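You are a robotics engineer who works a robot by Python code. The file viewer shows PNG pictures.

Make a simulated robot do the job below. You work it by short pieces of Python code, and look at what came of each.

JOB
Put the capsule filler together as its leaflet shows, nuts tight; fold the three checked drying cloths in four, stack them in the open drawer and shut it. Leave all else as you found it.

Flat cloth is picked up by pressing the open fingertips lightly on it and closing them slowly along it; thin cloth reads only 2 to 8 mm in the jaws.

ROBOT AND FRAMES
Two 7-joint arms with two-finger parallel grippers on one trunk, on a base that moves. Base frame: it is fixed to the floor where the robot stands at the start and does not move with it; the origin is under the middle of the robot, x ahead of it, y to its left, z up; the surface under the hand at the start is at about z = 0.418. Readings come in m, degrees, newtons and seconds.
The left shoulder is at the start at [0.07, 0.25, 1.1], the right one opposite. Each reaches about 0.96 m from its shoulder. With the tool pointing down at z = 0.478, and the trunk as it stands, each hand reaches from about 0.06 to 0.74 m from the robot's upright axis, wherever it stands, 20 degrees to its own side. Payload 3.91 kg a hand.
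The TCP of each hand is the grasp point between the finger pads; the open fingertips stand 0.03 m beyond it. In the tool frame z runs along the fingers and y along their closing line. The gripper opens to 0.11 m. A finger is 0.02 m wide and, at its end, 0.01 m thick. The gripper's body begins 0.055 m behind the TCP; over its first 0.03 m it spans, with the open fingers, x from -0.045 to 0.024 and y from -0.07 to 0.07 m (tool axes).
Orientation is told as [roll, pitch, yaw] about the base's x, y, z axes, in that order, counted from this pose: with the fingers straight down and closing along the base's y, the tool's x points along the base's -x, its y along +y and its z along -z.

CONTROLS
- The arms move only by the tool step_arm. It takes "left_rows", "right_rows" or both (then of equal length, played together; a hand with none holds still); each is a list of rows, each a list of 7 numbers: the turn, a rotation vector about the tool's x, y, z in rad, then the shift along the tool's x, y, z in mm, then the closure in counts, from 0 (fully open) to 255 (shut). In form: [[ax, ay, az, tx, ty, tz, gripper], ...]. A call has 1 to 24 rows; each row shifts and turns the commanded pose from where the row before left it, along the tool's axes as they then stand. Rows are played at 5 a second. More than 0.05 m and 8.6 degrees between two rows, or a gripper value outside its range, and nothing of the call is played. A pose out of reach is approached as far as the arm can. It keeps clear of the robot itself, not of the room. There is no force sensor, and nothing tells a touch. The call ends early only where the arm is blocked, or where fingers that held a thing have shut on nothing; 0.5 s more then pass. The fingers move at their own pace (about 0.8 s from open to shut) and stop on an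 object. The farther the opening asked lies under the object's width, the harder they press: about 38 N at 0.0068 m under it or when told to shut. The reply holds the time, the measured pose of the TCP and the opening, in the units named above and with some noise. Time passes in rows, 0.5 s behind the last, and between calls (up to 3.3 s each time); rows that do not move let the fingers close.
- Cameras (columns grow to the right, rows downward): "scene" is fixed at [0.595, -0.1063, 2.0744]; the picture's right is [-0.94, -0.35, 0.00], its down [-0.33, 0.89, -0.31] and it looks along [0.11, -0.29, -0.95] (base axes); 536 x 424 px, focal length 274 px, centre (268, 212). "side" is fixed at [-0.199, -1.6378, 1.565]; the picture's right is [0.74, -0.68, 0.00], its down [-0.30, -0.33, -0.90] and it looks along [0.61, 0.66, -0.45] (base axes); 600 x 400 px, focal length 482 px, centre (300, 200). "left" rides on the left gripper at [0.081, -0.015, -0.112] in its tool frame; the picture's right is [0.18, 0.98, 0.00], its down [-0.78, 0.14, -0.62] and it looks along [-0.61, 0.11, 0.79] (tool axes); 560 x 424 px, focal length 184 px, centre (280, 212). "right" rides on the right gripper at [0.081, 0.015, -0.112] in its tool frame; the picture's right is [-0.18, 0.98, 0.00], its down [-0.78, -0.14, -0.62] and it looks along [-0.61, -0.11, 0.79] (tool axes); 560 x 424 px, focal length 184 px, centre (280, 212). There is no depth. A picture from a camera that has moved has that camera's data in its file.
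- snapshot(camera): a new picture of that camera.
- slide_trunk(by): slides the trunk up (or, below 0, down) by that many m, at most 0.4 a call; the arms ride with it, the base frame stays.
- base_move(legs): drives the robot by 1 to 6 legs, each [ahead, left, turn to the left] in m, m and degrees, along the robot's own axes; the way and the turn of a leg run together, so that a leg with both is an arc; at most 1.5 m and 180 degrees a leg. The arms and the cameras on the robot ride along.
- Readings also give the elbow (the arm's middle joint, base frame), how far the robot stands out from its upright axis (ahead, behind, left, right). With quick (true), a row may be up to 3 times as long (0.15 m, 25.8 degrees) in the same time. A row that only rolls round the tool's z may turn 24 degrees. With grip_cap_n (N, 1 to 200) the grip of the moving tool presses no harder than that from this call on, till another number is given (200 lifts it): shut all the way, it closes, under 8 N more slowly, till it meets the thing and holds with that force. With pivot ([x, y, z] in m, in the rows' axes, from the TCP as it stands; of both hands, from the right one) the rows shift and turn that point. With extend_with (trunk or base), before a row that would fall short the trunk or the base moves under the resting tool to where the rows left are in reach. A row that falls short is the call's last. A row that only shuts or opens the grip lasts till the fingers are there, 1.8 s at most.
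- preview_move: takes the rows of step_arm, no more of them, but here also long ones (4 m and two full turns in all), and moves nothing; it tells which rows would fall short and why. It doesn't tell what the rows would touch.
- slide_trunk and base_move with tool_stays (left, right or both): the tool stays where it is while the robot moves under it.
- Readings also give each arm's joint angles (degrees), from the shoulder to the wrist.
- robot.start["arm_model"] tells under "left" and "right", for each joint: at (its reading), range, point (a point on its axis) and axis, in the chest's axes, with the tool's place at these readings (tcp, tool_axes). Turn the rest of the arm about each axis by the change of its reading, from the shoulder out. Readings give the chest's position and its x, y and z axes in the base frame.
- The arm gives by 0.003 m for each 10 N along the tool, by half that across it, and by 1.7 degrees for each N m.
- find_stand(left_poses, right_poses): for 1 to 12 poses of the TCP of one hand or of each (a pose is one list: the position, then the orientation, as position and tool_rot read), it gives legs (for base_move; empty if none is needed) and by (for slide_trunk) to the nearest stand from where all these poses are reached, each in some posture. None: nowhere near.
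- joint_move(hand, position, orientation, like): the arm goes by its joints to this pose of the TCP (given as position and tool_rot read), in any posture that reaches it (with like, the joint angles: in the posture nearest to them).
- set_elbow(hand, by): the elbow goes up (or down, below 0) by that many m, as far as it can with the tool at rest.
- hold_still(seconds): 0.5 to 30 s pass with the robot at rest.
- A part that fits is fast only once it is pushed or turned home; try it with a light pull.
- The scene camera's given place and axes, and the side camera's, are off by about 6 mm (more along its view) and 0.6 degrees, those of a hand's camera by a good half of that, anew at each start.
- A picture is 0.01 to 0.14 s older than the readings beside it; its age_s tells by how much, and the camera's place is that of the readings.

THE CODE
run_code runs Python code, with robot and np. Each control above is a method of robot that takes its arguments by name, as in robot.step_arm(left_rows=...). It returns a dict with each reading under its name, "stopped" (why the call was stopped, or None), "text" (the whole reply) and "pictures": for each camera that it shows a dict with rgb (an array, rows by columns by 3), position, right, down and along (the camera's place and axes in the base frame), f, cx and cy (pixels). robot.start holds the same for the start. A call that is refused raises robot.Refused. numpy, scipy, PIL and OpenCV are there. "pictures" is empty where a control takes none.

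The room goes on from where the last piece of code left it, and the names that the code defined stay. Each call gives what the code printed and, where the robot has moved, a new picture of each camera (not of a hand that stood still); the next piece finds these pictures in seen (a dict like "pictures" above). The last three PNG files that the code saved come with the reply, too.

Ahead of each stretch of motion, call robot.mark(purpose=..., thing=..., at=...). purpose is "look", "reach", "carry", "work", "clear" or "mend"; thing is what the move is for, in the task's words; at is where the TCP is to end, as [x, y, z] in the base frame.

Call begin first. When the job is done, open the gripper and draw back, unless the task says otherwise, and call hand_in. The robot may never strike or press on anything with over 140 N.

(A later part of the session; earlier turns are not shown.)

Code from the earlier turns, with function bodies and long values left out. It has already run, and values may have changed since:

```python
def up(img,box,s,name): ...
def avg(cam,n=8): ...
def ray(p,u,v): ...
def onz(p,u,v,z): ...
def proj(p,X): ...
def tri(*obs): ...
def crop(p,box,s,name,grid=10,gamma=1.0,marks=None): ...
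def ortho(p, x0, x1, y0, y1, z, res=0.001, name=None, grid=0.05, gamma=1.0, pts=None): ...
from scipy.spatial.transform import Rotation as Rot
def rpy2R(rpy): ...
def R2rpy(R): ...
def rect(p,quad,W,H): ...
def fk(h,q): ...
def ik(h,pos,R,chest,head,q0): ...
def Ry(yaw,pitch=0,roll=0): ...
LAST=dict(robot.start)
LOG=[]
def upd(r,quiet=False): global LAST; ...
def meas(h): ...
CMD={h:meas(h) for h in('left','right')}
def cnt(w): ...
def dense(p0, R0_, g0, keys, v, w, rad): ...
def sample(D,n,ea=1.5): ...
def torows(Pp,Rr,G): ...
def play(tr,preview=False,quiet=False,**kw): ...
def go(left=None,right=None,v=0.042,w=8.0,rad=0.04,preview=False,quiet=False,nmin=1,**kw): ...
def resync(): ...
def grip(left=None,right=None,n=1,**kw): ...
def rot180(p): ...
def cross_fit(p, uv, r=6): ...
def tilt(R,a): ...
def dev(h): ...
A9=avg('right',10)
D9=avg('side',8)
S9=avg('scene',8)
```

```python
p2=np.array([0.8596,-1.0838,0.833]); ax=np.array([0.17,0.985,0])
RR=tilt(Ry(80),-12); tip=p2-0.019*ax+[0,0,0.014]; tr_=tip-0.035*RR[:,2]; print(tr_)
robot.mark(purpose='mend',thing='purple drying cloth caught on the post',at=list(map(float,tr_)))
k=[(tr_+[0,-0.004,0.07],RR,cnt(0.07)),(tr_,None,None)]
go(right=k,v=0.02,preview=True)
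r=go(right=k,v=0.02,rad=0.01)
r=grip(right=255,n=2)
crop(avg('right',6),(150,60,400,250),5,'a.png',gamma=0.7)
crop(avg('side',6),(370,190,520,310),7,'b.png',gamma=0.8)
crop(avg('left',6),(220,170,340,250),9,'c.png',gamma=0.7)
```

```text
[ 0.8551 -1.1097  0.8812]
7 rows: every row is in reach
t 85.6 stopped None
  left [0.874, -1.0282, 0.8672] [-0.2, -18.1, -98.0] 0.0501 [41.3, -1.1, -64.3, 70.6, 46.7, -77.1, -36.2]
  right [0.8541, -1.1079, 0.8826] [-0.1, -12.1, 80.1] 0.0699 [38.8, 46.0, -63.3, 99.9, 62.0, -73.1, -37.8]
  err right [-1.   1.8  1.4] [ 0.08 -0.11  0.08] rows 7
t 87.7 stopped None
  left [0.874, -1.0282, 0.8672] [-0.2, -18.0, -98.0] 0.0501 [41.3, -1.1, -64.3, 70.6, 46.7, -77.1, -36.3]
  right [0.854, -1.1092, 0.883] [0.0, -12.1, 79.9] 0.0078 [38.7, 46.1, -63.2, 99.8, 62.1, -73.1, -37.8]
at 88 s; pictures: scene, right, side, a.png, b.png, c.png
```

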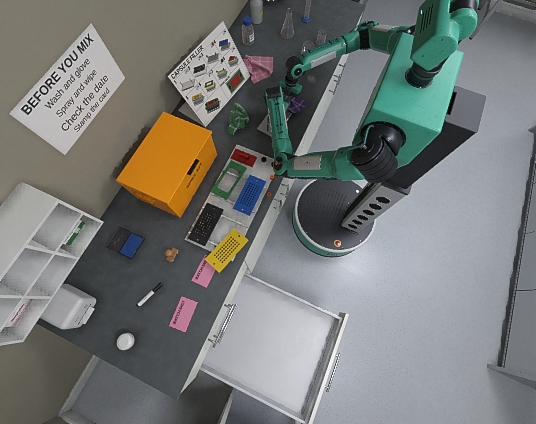

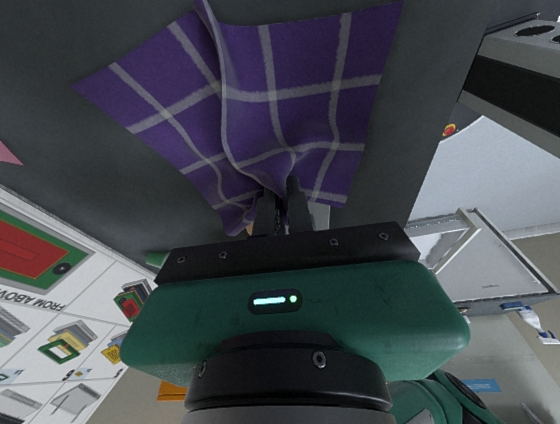

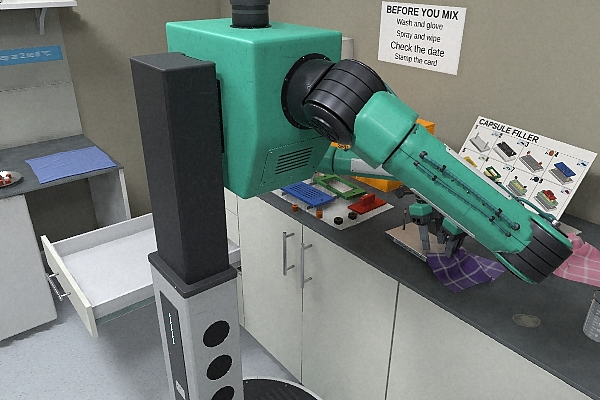

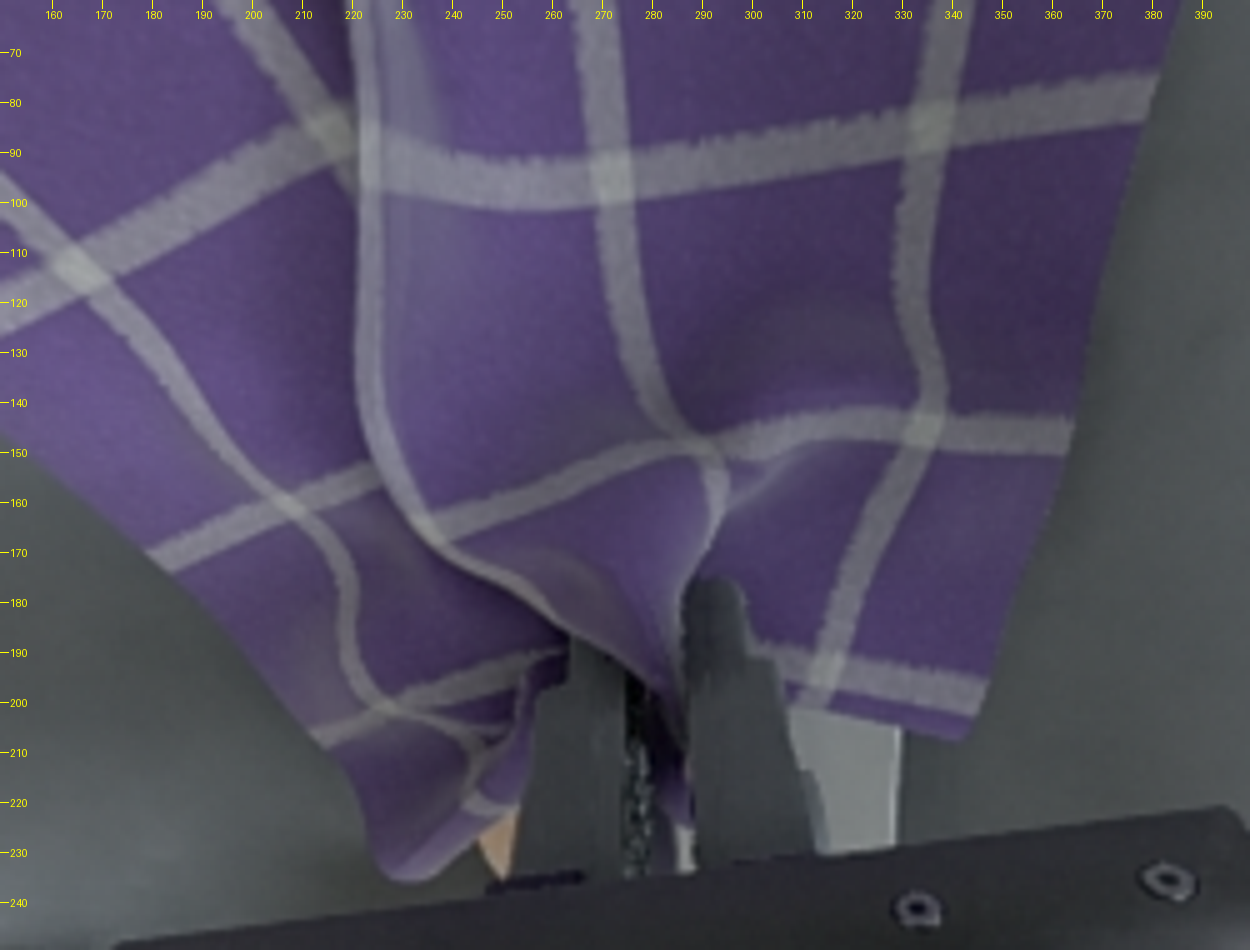

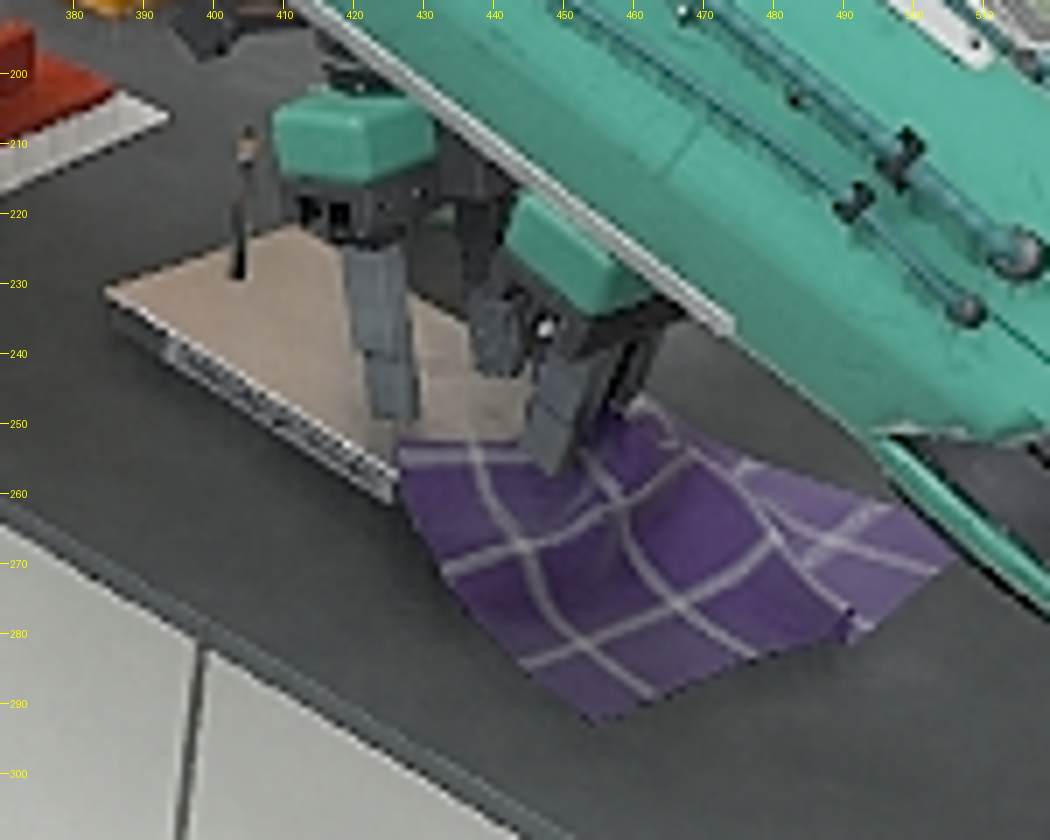

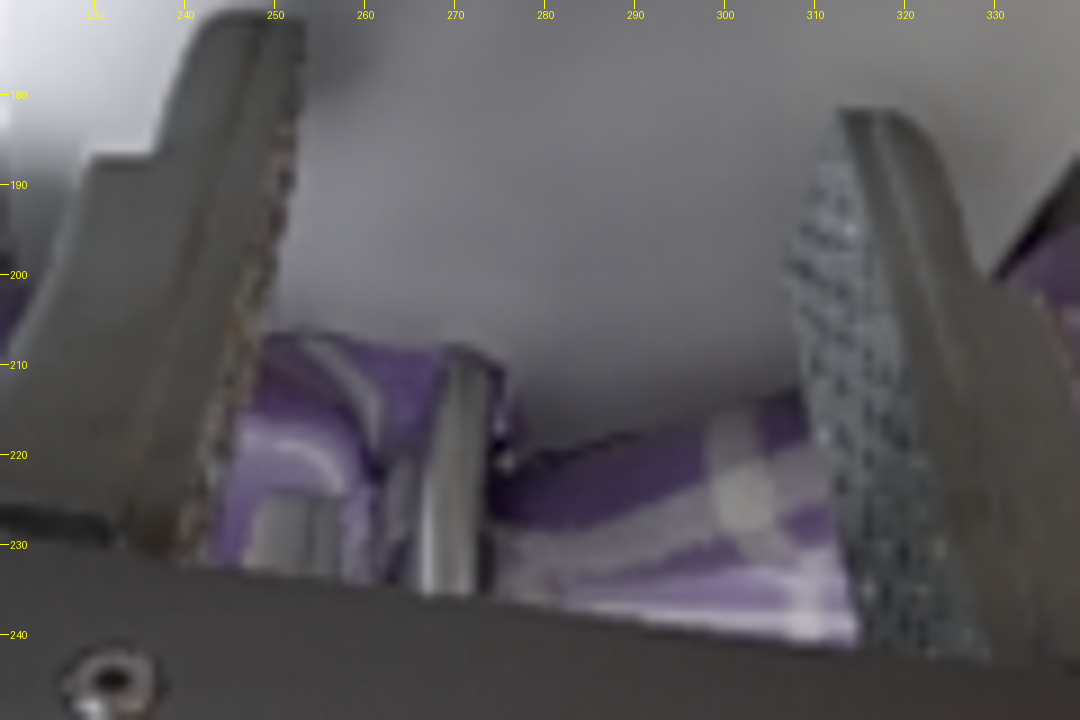

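```python
for i in range(8):
    r=go(right=[(CMD['right'][0]+[0,0,0.005],None,None)],v=0.006,quiet=True)
    print(i,dev('left').round(1),dev('right').round(1),r['left_position'][2],r['right_position'][2],r['left_tool_rot'],r['right_tool_rot'],r['right_gripper_width'],r['stopped'])
    if dev('right')[2]<-11 or r['stopped'] or r['left_position'][2]>0.871: break
crop(avg('left',6),(220,170,340,250),9,'a.png',gamma=0.7)
crop(avg('side',6),(370,190,520,310),7,'b.png',gamma=0.8)
```

```text
0 [ 1.4 -1.1 12.9] [-1.6  1.1  0.9] 0.8672 0.8871 [-0.2, -18.1, -98.0] [-0.1, -12.1, 79.9] 0.0054 None
1 [ 1.4 -1.1 12.9] [-1.1  1.3  0.5] 0.8672 0.8917 [-0.2, -18.1, -98.0] [0.0, -12.2, 80.0] 0.0051 None
2 [ 1.4 -1.1 12.9] [-1.4  0.8  0.6] 0.8672 0.8968 [-0.2, -18.1, -98.0] [-0.1, -12.2, 80.0] 0.0051 None
3 [ 1.4 -1.1 12.9] [-0.8  1.4  0.8] 0.8672 0.902 [-0.2, -18.1, -98.0] [0.0, -12.2, 80.0] 0.0051 None
4 [ 1.4 -1.1 12.9] [-1.   1.   0.2] 0.8672 0.9064 [-0.2, -18.1, -98.0] [0.0, -12.2, 80.0] 0.0051 None
5 [ 1.4 -1.1 12.9] [-1.1  1.4 -0.2] 0.8672 0.911 [-0.2, -18.1, -98.0] [-0.1, -12.2, 80.0] 0.0051 None
6 [ 1.3 -1.2 12.9] [-1.   1.2 -1.7] 0.8672 0.9145 [-0.3, -18.1, -98.0] [-0.1, -12.2, 80.0] 0.0051 None
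7 [ 1.2 -1.  13.9] [-1.6  1.9 -2.5] 0.8682 0.9187 [-0.3, -18.1, -98.0] [-0.1, -12.2, 80.0] 0.0054 None
at 96 s; pictures: scene, right, side, a.png, b.png
```

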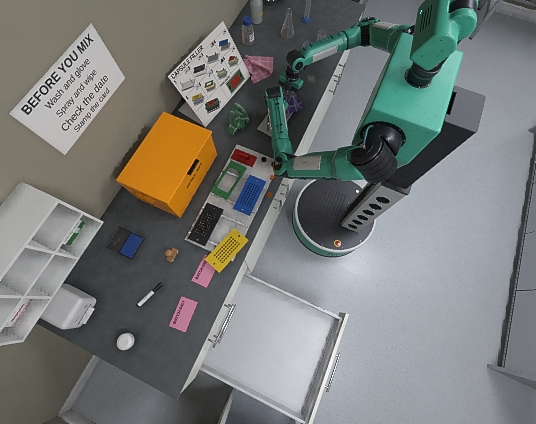

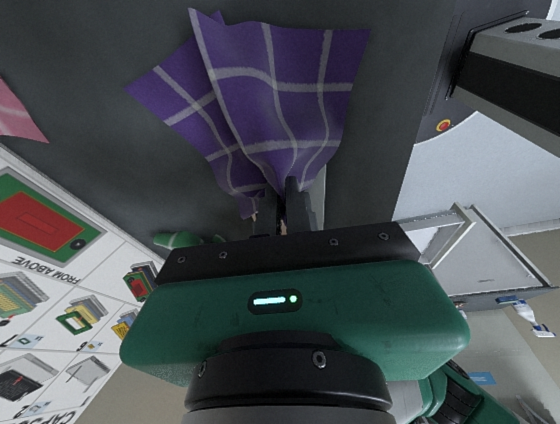

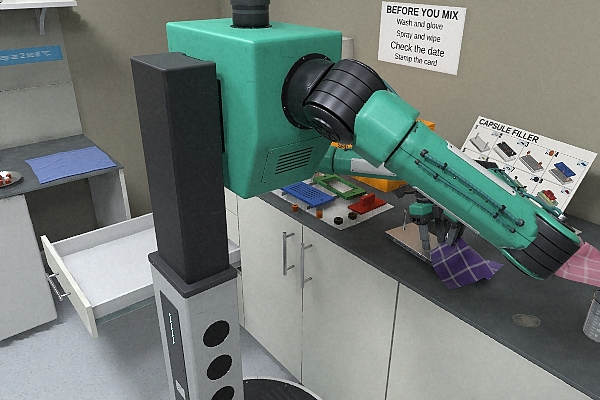

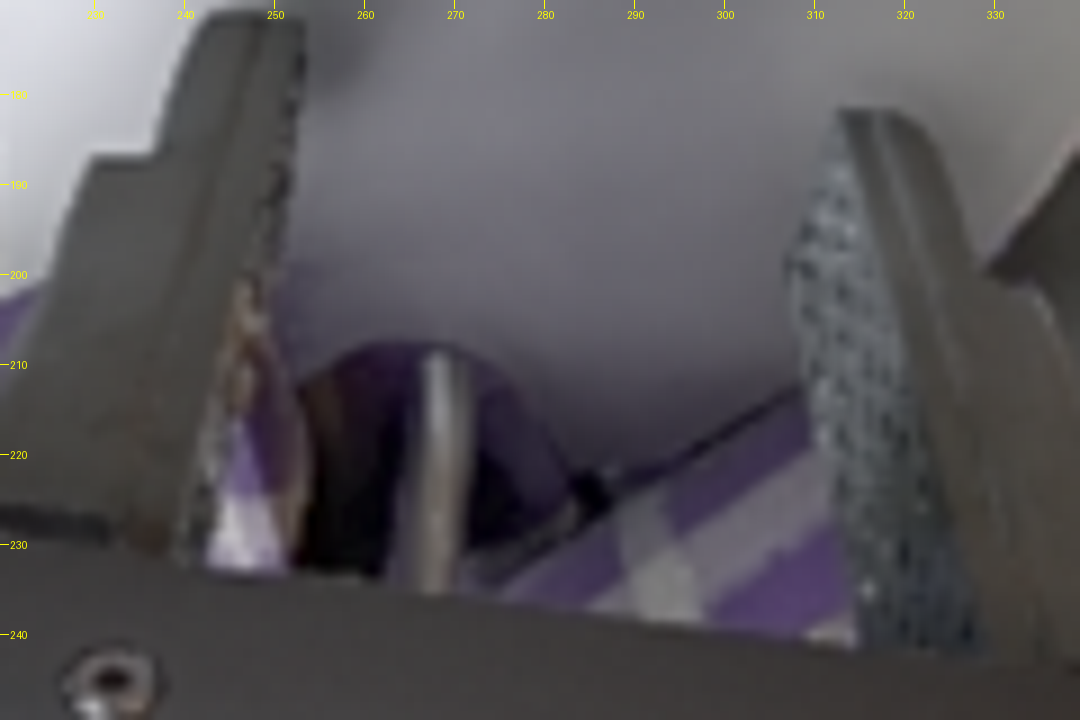

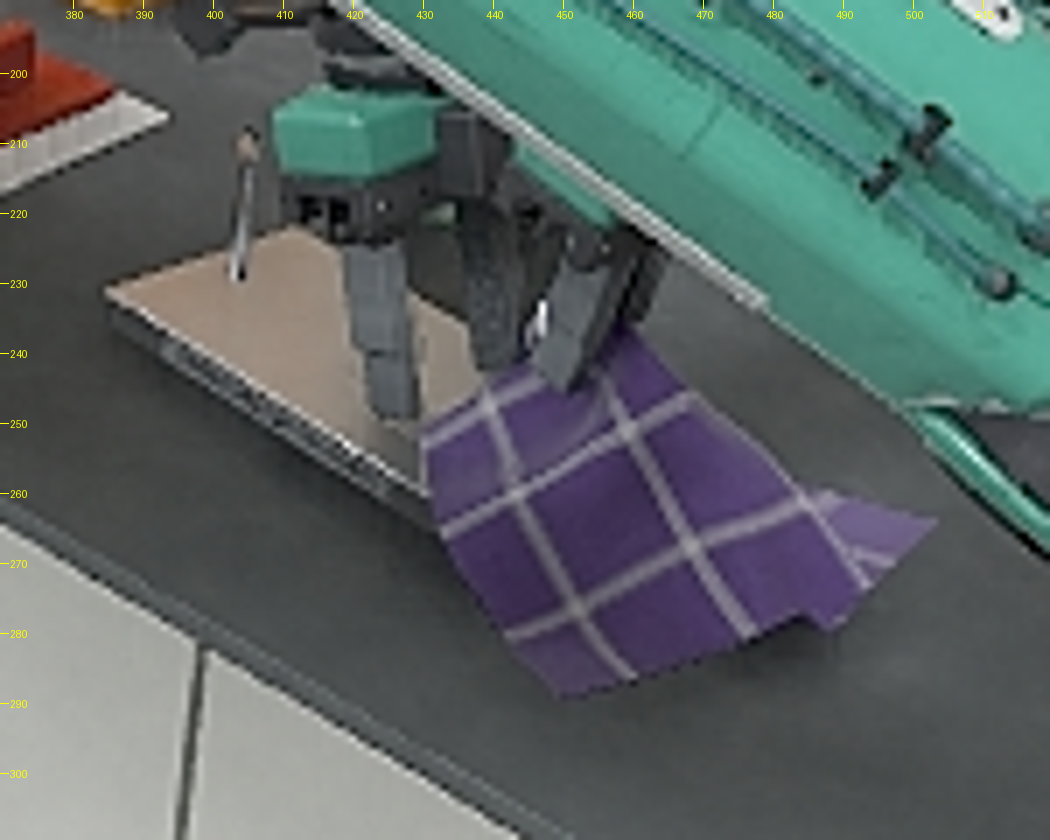

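```python
CMD['left']=(np.array([0.874,-1.0282,0.8672]),CMD['left'][1])
r=go(left=[(CMD['left'][0]-[0,0,0.010],None,None)],right=[(CMD['right'][0]+[0,0,0.003],None,None)],v=0.006,quiet=True)
print(dev('left').round(1),dev('right').round(1))
for i in range(5):
    r=go(right=[(CMD['right'][0]+[0,0,0.004],None,None)],left=[(CMD['left'][0]-[0,0,0.001],None,None)],v=0.006,quiet=True)
    print(i,dev('left').round(1),dev('right').round(1),r['left_position'][2],r['right_position'][2],r['left_tool_rot'],r['right_tool_rot'],r['right_gripper_width'],r['stopped'])
    if dev('right')[2]<-14 or dev('right')[2]>-1 or r['stopped'] or r['left_position'][2]>0.872: break
crop(avg('left',6),(220,170,340,250),9,'a.png',gamma=0.6)
crop(avg('side',6),(370,190,520,310),7,'b.png',gamma=0.8)
```

```text
[-0.5 -0.4 10. ] [-1.9  1.7 -4.4]
0 [-0.5 -0.4 11. ] [-2.   1.9 -6.3] 0.8672 0.9219 [-0.2, -18.3, -98.1] [-0.1, -12.0, 79.9] 0.0054 None
1 [-0.5 -0.4 12. ] [-2.7  2.1 -7.1] 0.8672 0.9251 [-0.2, -18.3, -98.1] [-0.1, -11.9, 79.9] 0.0054 None
2 [-0.5 -0.4 13. ] [-3.1  1.5 -8.1] 0.8672 0.9281 [-0.2, -18.3, -98.1] [-0.1, -11.8, 79.9] 0.0054 None
3 [-0.5 -0.4 14. ] [-2.4  1.6 -9. ] 0.8672 0.9312 [-0.2, -18.3, -98.1] [0.0, -11.7, 79.9] 0.0054 None
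4 [-0.4 -0.5 15. ] [-2.6  1.5 -9.7] 0.8672 0.9345 [-0.2, -18.3, -98.0] [-0.1, -11.5, 79.9] 0.0054 None
at 101 s; pictures: scene, right, side, a.png, b.png
```

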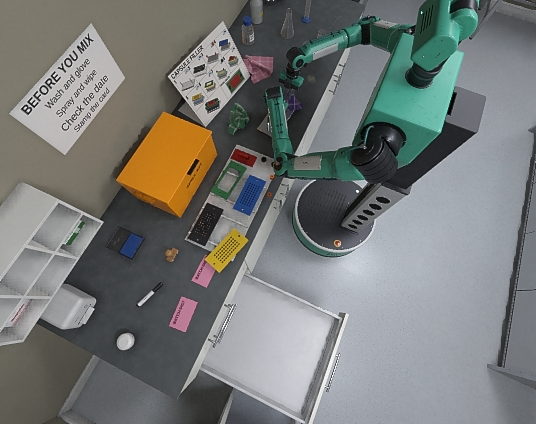

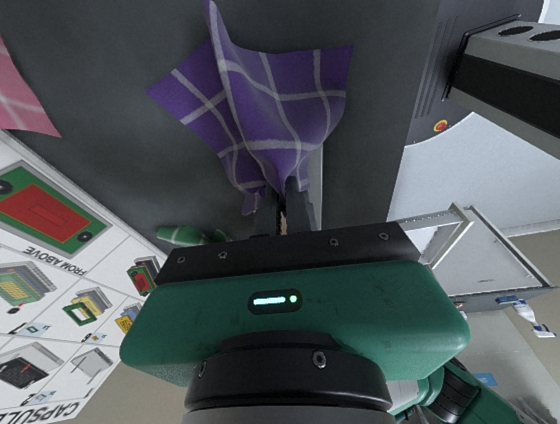

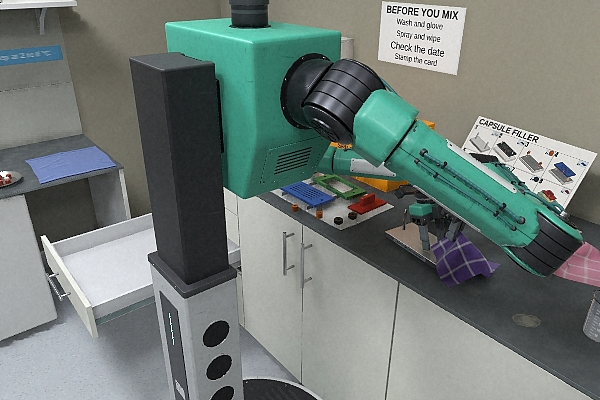

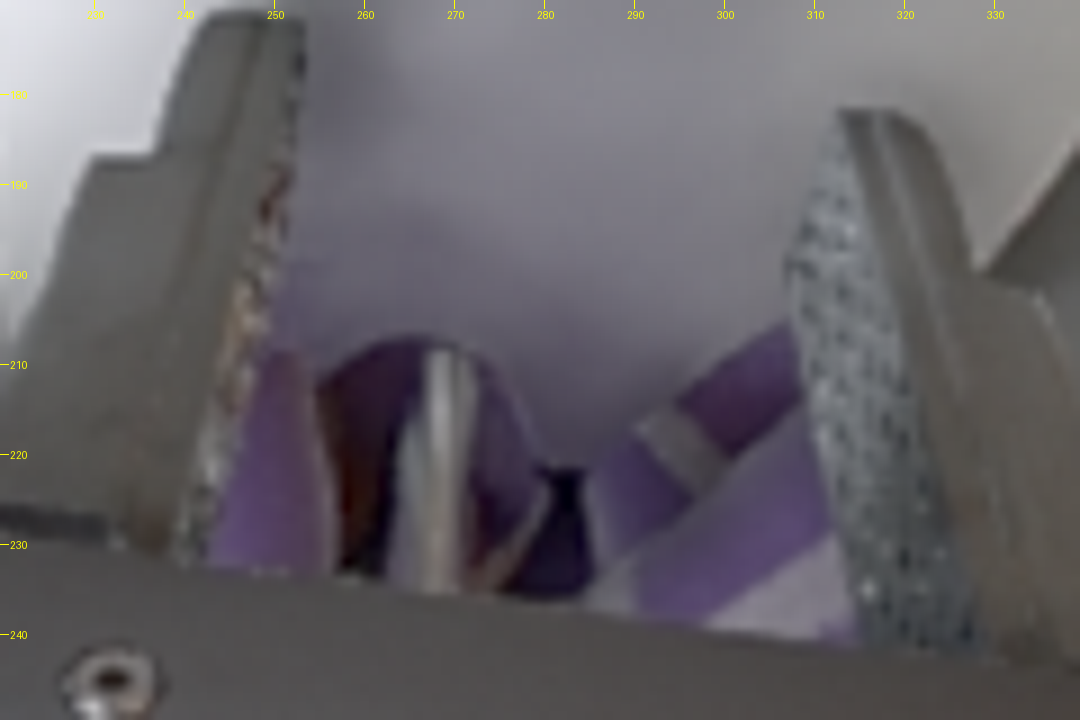

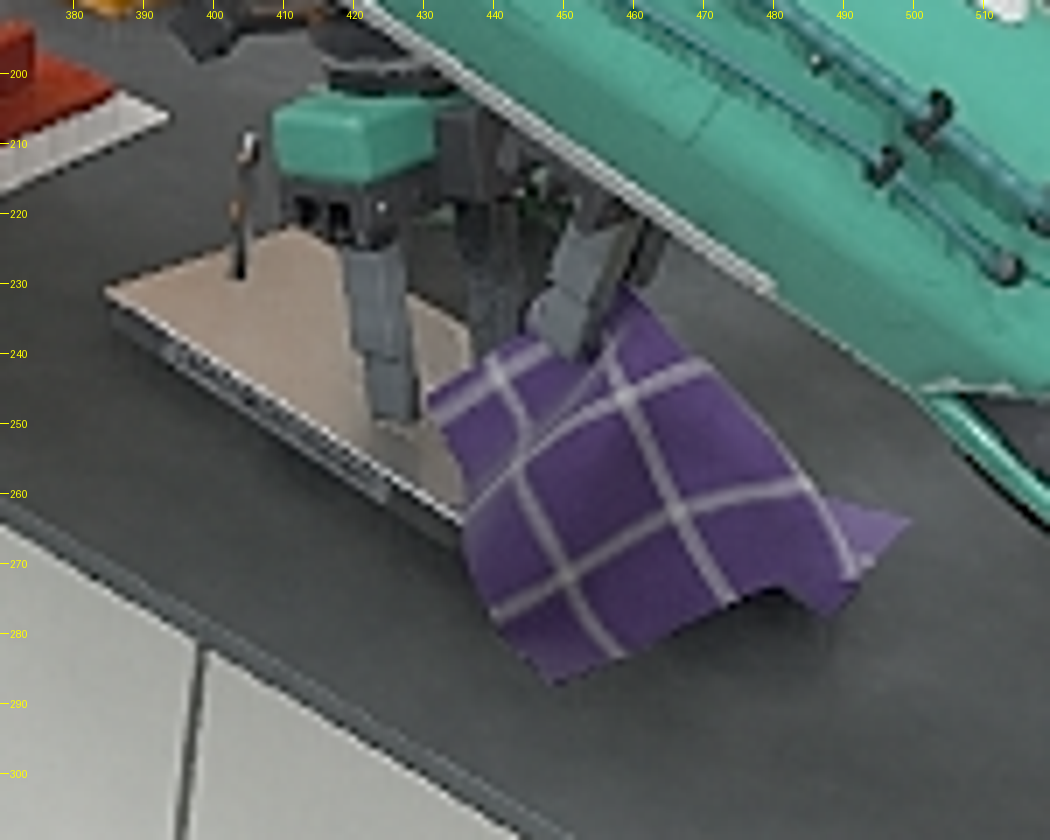

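```python
foot=p2.copy()
def tipof(p,R): return p+0.035*R[:,2]
t0=tipof(*CMD['right'])-foot; print(t0,np.linalg.norm(t0))
for i,(ang,rad_,tl_) in enumerate([(60,0.082,-18),(45,0.084,-24),(30,0.086,-30),(17,0.090,-35),(12,0.098,-35)]):
    Rn=tilt(Ry(80),tl_); tp=foot-ax*rad_*np.cos(np.radians(ang))+[0,0,rad_*np.sin(np.radians(ang))]
    r=go(right=[(tp-0.035*Rn[:,2],Rn,None)],v=0.01,quiet=True)
    m=tipof(*meas('right'))-foot
    print(i,dev('left').round(1),dev('right').round(1),round(np.linalg.norm(m),4),r['left_tool_rot'],r['right_tool_rot'],r['right_gripper_width'],r['stopped'])
    if np.linalg.norm(dev('right'))<3.5 or np.linalg.norm(dev('right'))>22 or r['stopped']: break
crop(avg('left',6),(220,170,340,250),9,'a.png',gamma=0.6)
crop(avg('side',6),(370,190,520,310),7,'b.png',gamma=0.8)
```

```text
[-0.0032 -0.0187  0.077 ] 0.07930752880401716
0 [-0.4 -0.5 15. ] [-3.1  5.2 -0.1] 0.0798 [-0.2, -18.5, -98.0] [0.1, -17.9, 80.1] 0.0054 None
1 [-0.4 -0.5 15. ] [-2.4  7.2  2.1] 0.081 [-0.2, -18.7, -98.0] [0.0, -24.3, 80.3] 0.0054 None
2 [-0.4 -0.5 15. ] [-2.4  9.   4.4] 0.0811 [-0.2, -18.7, -98.0] [-0.1, -30.9, 80.3] 0.0054 None
3 [-0.4 -0.5 15. ] [-1.4  9.4  7.1] 0.0837 [-0.2, -18.8, -98.0] [0.1, -35.7, 80.1] 0.0054 None
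4 [-0.4 -0.5 15. ] [-1.7 10.6  6.1] 0.0895 [-0.2, -18.9, -98.0] [0.1, -35.7, 80.1] 0.0051 None
at 108 s; pictures: scene, right, side, a.png, b.png
```

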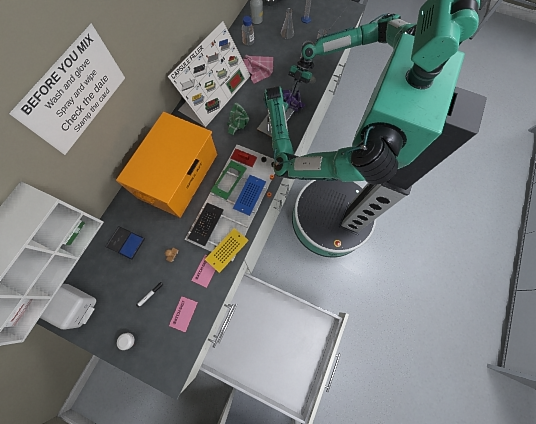

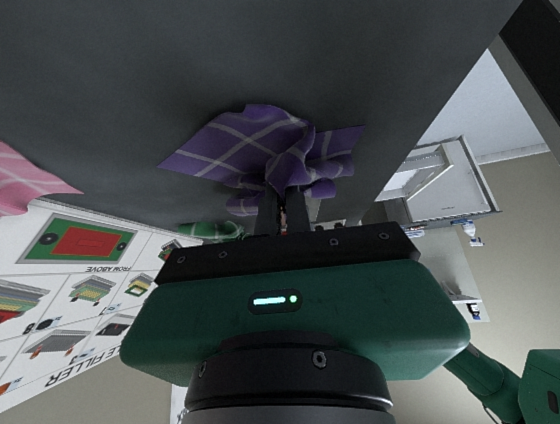

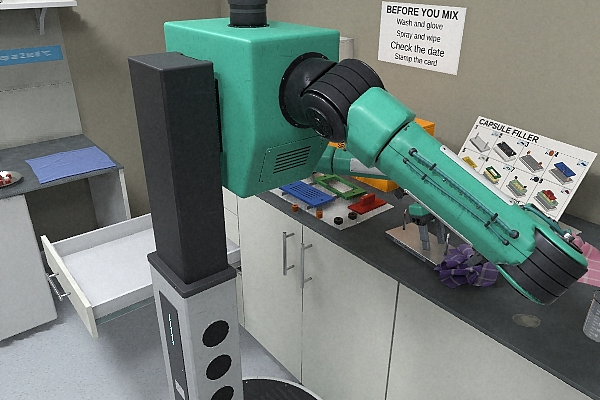

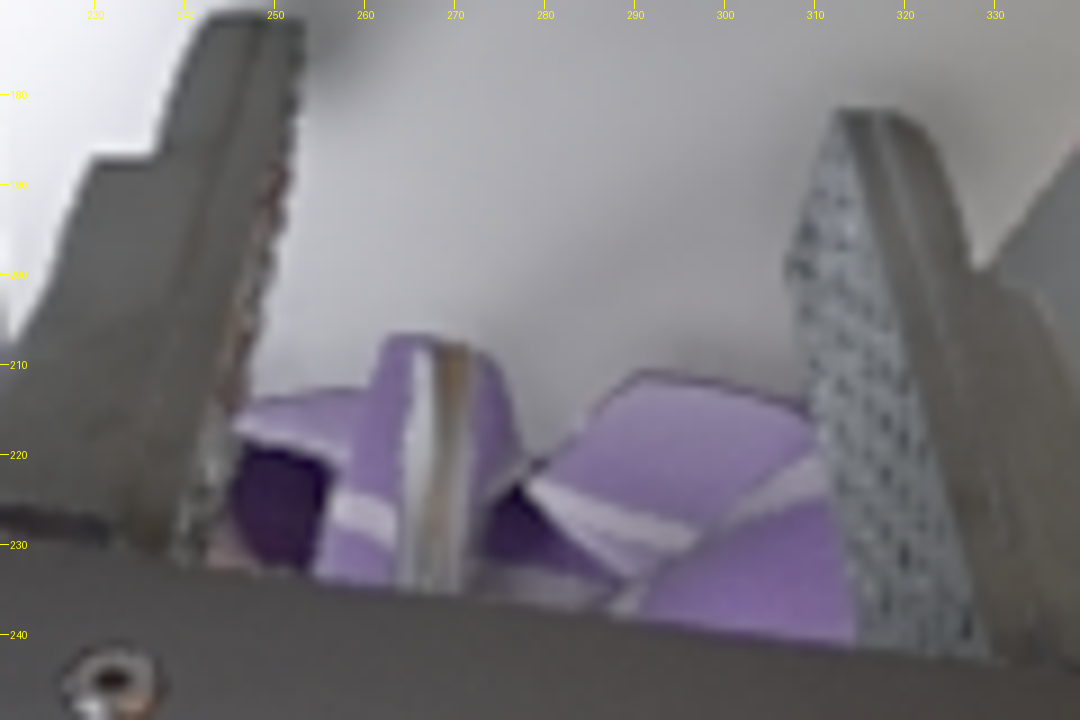

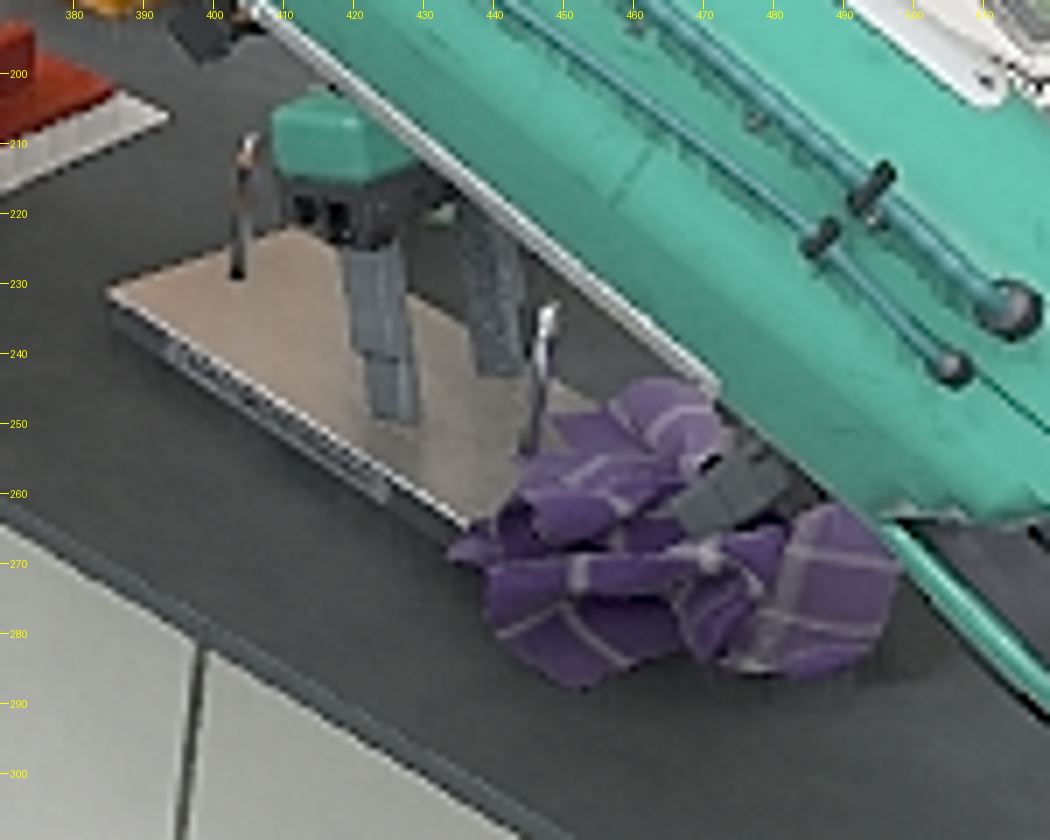

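```python
def jac(h,q,off=0.035):
    p,R,pts,axs=fk(h,q); Rc=Rot.from_euler('z',-3.9,degrees=True).as_matrix()
    tipp=p+off*R[:,2]
    Jt=np.array([np.r_[Rc@np.cross(a,tipp-o),Rc@a] for a,o in zip(axs,pts)]).T
    Jp=np.array([np.r_[Rc@np.cross(a,p-o),Rc@a] for a,o in zip(axs,pts)]).T
    return Jt,Jp
q=np.array([43.7,43.2,-68.65,98.1,56.2,-82,-35.3]); Jt,Jp=jac('right',q)
print('tau per N',Jt[:3].T@np.array([0.139,0.99,0]))
for l in LOG:
    if 42<l['time_s']<49: print(l['time_s'],l['right_joint angles'],l['left_joint angles'],l['chest position'])
for l in LOG[-14:]: print(l['time_s'],l['right_joint angles'],l['right_position'],l['chest position'])
for a,b,c in[(0.04,0.04,0.5),(0.04,0.06,0.25),(0.03,0.06,0.1),(0.02,0.05,0.8)]:
    C=np.radians(np.array([a,a,b,b,c,c,c]))
    for name,q,F in[('vert',[41.1,54.8,-65.5,87,63.4,-71.8,-57.4],[0,0,1]),('lat',[43.7,43.2,-68.65,98.1,56.2,-82,-35.3],[0.139,0.99,0]),('now',LAST['right_joint angles'],[0.16,0.94,-0.3])]:
        Jt,Jp=jac('right',np.array(q)); d=Jp@(C*(Jt[:3].T@np.array(F)))
        print((a,b,c),name,(d[:3]*1e4).round(1),np.degrees(d[3:]*10).round(2))
print(LAST['text'])
```

```text
tau per N [ 0.0352 -0.6768  0.0341  0.3324  0.1279  0.1841 -0.    ]
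42.6 [43.8, 43.3, -68.8, 98.0, 55.9, -82.3, -35.2] [45.6, 5.7, -69.2, 77.2, 43.8, -91.8, -31.9] [0.3508, -0.8474, 1.3492]
44.1 [43.6, 43.1, -68.5, 98.2, 56.5, -81.6, -35.4] [45.1, 7.7, -68.5, 79.1, 44.4, -91.2, -32.5] [0.3513, -0.8474, 1.3492]
45.3 [43.6, 43.1, -68.4, 98.3, 56.6, -81.3, -35.5] [45.0, 8.1, -68.4, 79.5, 44.6, -91.1, -32.8] [0.3513, -0.8475, 1.3492]
46.4 [43.5, 43.0, -68.3, 98.3, 56.8, -81.1, -35.5] [44.9, 8.6, -68.3, 80.0, 44.7, -91.1, -32.9] [0.3514, -0.8473, 1.3492]
47.4 [43.5, 43.0, -68.3, 98.3, 56.8, -81.1, -35.5] [44.9, 9.1, -68.3, 80.3, 44.8, -91.1, -33.1] [0.3508, -0.8474, 1.3492]
48.7 [43.8, 42.1, -68.8, 97.8, 55.7, -82.3, -34.5] [45.2, 8.4, -68.7, 79.6, 44.2, -92.0, -32.7] [0.3502, -0.847, 1.3493]
93.9 [40.2, 47.3, -62.1, 102.9, 63.6, -75.7, -36.4] [0.854, -1.1083, 0.911] [0.3505, -0.847, 1.3483]
95.0 [40.3, 47.5, -61.9, 103.3, 63.8, -76.0, -36.2] [0.8541, -1.1085, 0.9145] [0.3508, -0.847, 1.3483]
95.9 [40.5, 47.6, -61.8, 103.8, 63.9, -76.4, -35.9] [0.8535, -1.1078, 0.9187] [0.3506, -0.847, 1.3483]
96.9 [40.6, 47.6, -61.8, 103.6, 64.0, -76.5, -36.0] [0.8532, -1.108, 0.9198] [0.3495, -0.8462, 1.3488]
97.7 [40.8, 47.6, -61.7, 103.9, 64.1, -76.9, -35.8] [0.8531, -1.1078, 0.9219] [0.3495, -0.8462, 1.3486]
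98.6 [41.0, 47.7, -61.6, 104.2, 64.2, -77.2, -35.5] [0.8524, -1.1076, 0.9251] [0.3495, -0.8461, 1.3486]
99.5 [41.1, 47.9, -61.5, 104.6, 64.3, -77.6, -35.4] [0.852, -1.1082, 0.9281] [0.3495, -0.8461, 1.3486]
100.3 [41.4, 47.9, -61.4, 104.7, 64.5, -78.1, -35.2] [0.8527, -1.1081, 0.9312] [0.3495, -0.8461, 1.3486]
101.3 [41.7, 47.9, -61.4, 105.1, 64.6, -78.5, -35.0] [0.8525, -1.1082, 0.9345] [0.3492, -0.8462, 1.3486]
102.7 [38.6, 52.4, -58.2, 105.0, 70.9, -72.4, -41.2] [0.8477, -1.1296, 0.9372] [0.3485, -0.8454, 1.3486]
104.1 [34.9, 55.3, -55.6, 102.6, 77.6, -65.9, -49.3] [0.8446, -1.1491, 0.9265] [0.3484, -0.8444, 1.3486]
105.5 [30.7, 56.9, -53.1, 98.9, 85.5, -60.2, -58.8] [0.8415, -1.1654, 0.9107] [0.3479, -0.8439, 1.3486]
106.7 [27.5, 57.0, -51.1, 94.8, 92.4, -57.5, -67.4] [0.8401, -1.1789, 0.8951] [0.3476, -0.8441, 1.3497]
107.7 [26.8, 57.3, -50.8, 93.8, 93.2, -57.2, -69.2] [0.8381, -1.1874, 0.8881] [0.3478, -0.8437, 1.3496]
(0.04, 0.04, 0.5) vert [ 2.3 -0.4  2.6] [ 0.02 -0.33 -0.04]
(0.04, 0.04, 0.5) lat [0.6 7.5 0.7] [ 1.37 -0.24  0.21]
(0.04, 0.04, 0.5) now [-0.2  4.9  0.5] [ 0.77  0.06 -0.02]
(0.04, 0.06, 0.25) vert [ 2.6 -0.2  3.1] [ 0.05 -0.39 -0.04]
(0.04, 0.06, 0.25) lat [0.2 6.1 1. ] [ 0.85 -0.18  0.3 ]
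(0.04, 0.06, 0.25) now [-0.7  4.7  0.1] [0.54 0.05 0.17]
(0.03, 0.06, 0.1) vert [ 2.3 -0.   2.7] [ 0.07 -0.34 -0.03]
(0.03, 0.06, 0.1) lat [-0.   4.2  0.9] [ 0.47 -0.13  0.28]
(0.03, 0.06, 0.1) now [-0.8  3.7 -0.1] [0.33 0.04 0.23]
(0.02, 0.05, 0.8) vert [1.7 0.  2. ] [ 0.05 -0.27 -0.02]
(0.02, 0.05, 0.8) lat [0.7 8.4 0.8] [ 1.95 -0.34  0.09]
(0.02, 0.05, 0.8) now [-0.1  4.6  1.4] [ 0.98  0.08 -0.21]
time_s: 107.7
left_position: [0.8736, -1.0287, 0.8672]
left_tool_rot: [-0.2, -18.9, -98.0]
left_gripper_width: 0.0504
left_joint angles: [41.1, -1.4, -64.1, 69.8, 47.0, -76.3, -36.9]
left_elbow: [0.6989, -0.6462, 1.0552]
right_position: [0.8381, -1.1874, 0.8881]
right_tool_rot: [0.1, -35.7, 80.1]
right_gripper_width: 0.0051
right_joint angles: [26.8, 57.3, -50.8, 93.8, 93.2, -57.2, -69.2]
right_elbow: [0.4899, -1.4341, 1.1509]
right joints allow a turn about the tool's z of: [240.0, -100.0]
trunk travel left (down, up): [-0.784, 0.156]
robot x, y, heading: [0.3458, -0.8465, -3.9]
stands out: [0.6, 0.29, 0.32, 0.66]
chest position: [0.3478, -0.8437, 1.3496]
chest axes: [[0.9977, -0.0679, -0.0014], [0.0679, 0.9977, -0.0013], [0.0015, 0.0012, 1.0]]
at 108 s; pictures: none, as the robot has not moved
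```

```python
for i in range(7):
    r=go(right=[(CMD['right'][0]-0.007*ax+[0,0,-0.002],None,None)],v=0.008,quiet=True)
    m=tipof(*meas('right'))-foot
    print(i,dev('left').round(1),dev('right').round(1),round(np.linalg.norm(m),4),r['left_tool_rot'],r['right_tool_rot'],r['right_gripper_width'],r['stopped'])
    if dev('right')[1]<6 or dev('right')[1]>26 or r['stopped']: break
crop(avg('left',6),(220,170,340,250),9,'a.png',gamma=0.6)
crop(avg('side',6),(370,190,520,310),7,'b.png',gamma=0.8)
```

```text
0 [-0.4 -0.5 15. ] [-0.6 12.3  6.2] 0.0938 [-0.2, -18.9, -98.0] [0.2, -35.7, 80.0] 0.0051 None
1 [-0.1 -1.5 15. ] [-1.  12.4  6.1] 0.1001 [-0.2, -19.1, -98.1] [0.1, -35.8, 80.1] 0.0048 None
2 [-0.2 -1.6 15. ] [-2.   8.5  7. ] 0.1107 [-0.2, -18.9, -98.1] [-0.3, -35.5, 80.4] 0.0033 None
3 [-0.2 -1.5 15. ] [-0.6 13.1  6.5] 0.1123 [-0.2, -19.1, -98.1] [-0.3, -35.8, 80.5] 0.0033 None
4 [-0.2 -2.3 14.9] [-0.9 15.6  6. ] 0.1164 [-0.2, -19.3, -98.1] [-0.3, -35.9, 80.5] 0.0033 None
5 [-0.7 -3.6 15. ] [-1.  15.5  6. ] 0.1232 [-0.2, -19.6, -98.1] [-0.3, -35.9, 80.5] 0.0033 None
6 [-0.7 -3.6 15. ] [-0.8 16.1  5.8] 0.1293 [-0.2, -19.6, -98.1] [-0.2, -36.0, 80.5] 0.003 None
at 117 s; pictures: scene, right, left, side, a.png, b.png
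```

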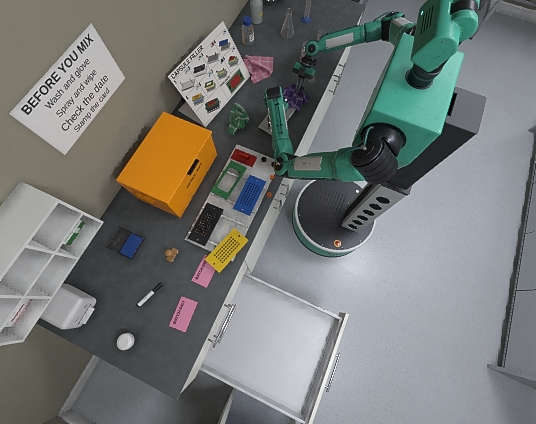

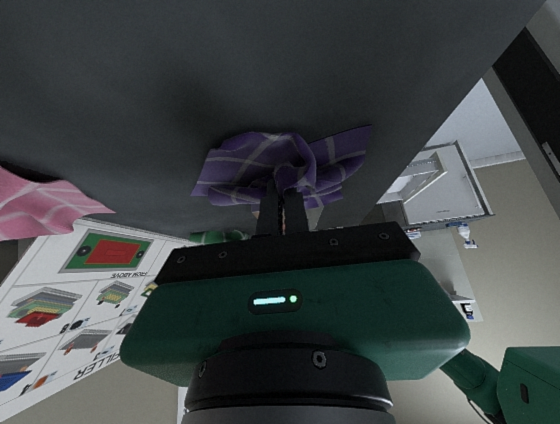

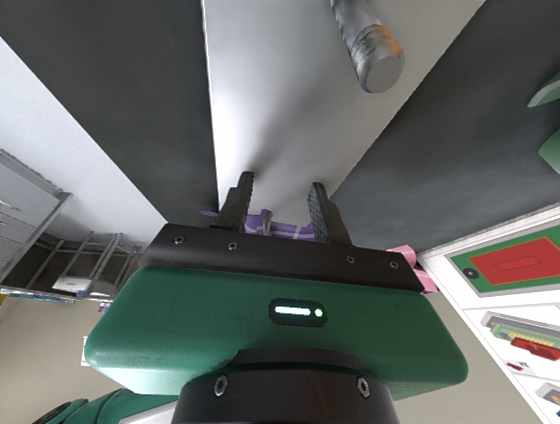

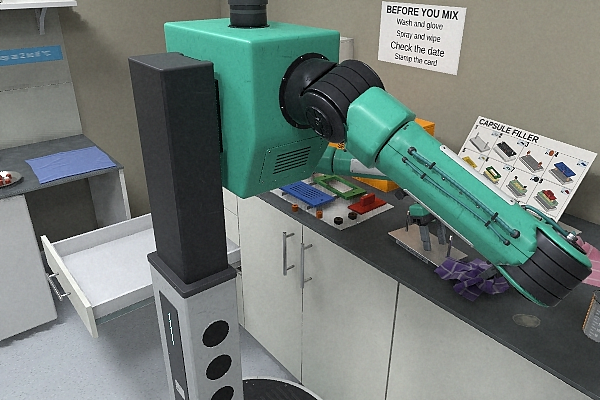

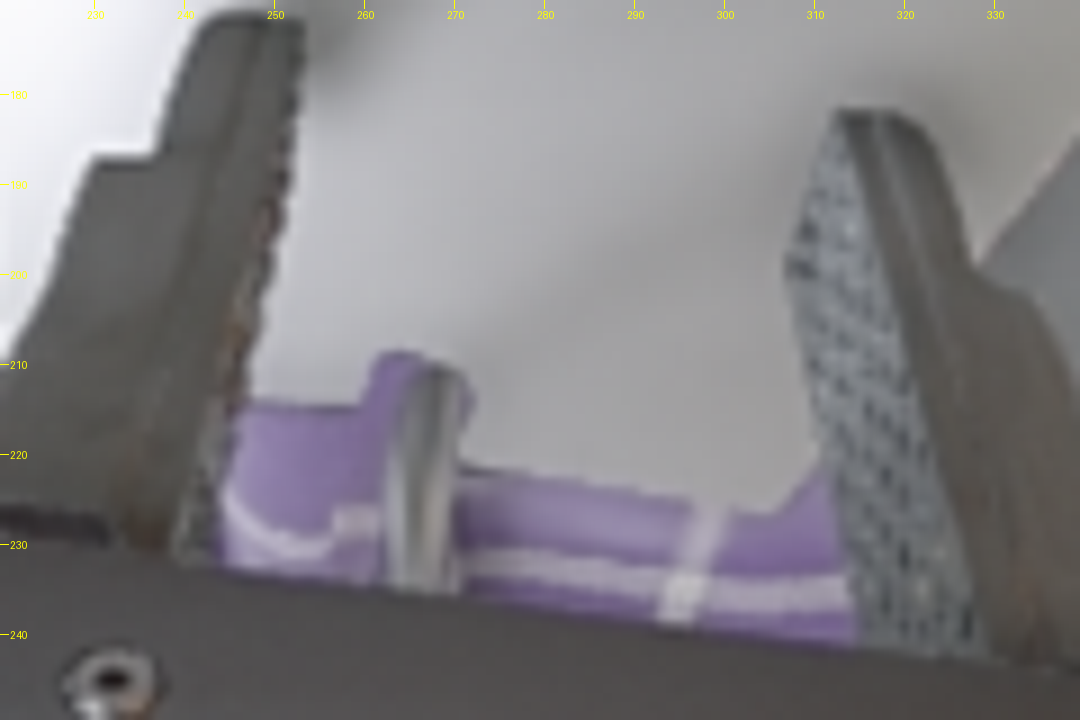

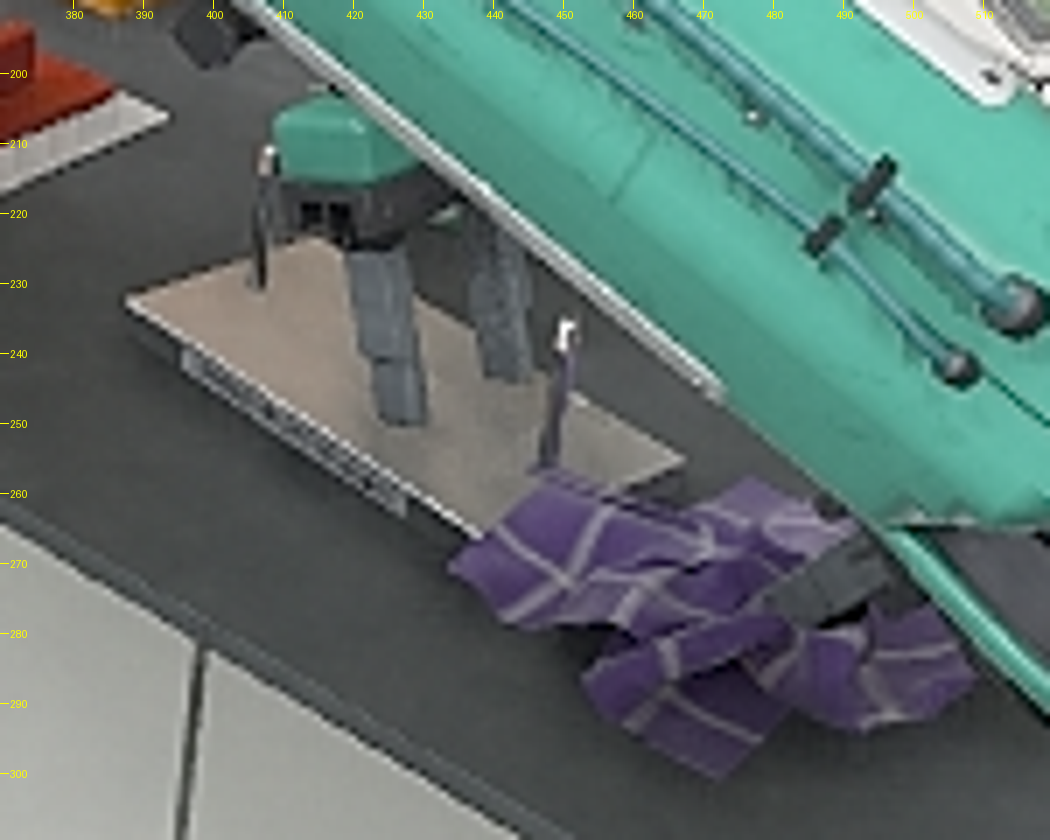

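```python
r=go(right=[(CMD['right'][0]+0.020*ax+[0,0,0.004],None,None)],left=[(CMD['left'][0]+[0,0,0.016],None,None)],v=0.008)
r=grip(right=cnt(0.06),n=2)
r=go(right=[((0.84,-1.215,0.93),tilt(Ry(80),-25),None),((0.845,-1.17,0.975),Ry(80),None)],v=0.03)
B4=avg('left',10); A10=avg('right',8)
crop(B4,(220,170,340,250),9,'a.png',gamma=0.6)
crop(avg('side',6),(400,220,540,320),8,'b.png',gamma=0.8)
crop(A10,(160,60,400,250),5,'c.png',gamma=0.6)
```

```text
t 120.8 stopped None
  left [0.8741, -1.0278, 0.8673] [-0.3, -18.2, -98.0] 0.0504 [41.2, -0.9, -64.2, 70.9, 46.7, -77.2, -36.3]
  right [0.8335, -1.2246, 0.8801] [-0.2, -35.3, 80.3] 0.003 [25.4, 59.6, -49.7, 91.6, 96.3, -57.5, -74.4]
  err left [ 0.1  0.4 -0.9] [-0.16  0.31 -0.09] rows 5
  err right [-1.4  2.   8.1] [ 0.27 -0.21  0.18] rows 5
t 122.0 stopped None
  left [0.8743, -1.0277, 0.8675] [-0.2, -18.1, -97.9] 0.0504 [41.2, -0.9, -64.2, 70.8, 46.7, -77.2, -36.3]
  right [0.8334, -1.2252, 0.8736] [-0.4, -35.0, 80.5] 0.06 [26.2, 59.5, -51.3, 90.9, 96.4, -56.5, -74.9]
t 123.9 stopped None
  left [0.8742, -1.0279, 0.8673] [-0.2, -18.0, -98.0] 0.0504 [41.2, -1.0, -64.2, 70.8, 46.6, -77.2, -36.2]
  right [0.8434, -1.1687, 0.9774] [-0.1, -0.1, 79.8] 0.06 [46.1, 52.8, -61.6, 109.0, 63.4, -89.9, -34.0]
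  err right [-1.6  1.3  2.4] [ 0.08 -0.12 -0.2 ] rows 7
at 124 s; pictures: scene, right, left, side, a.png, b.png, c.png
```

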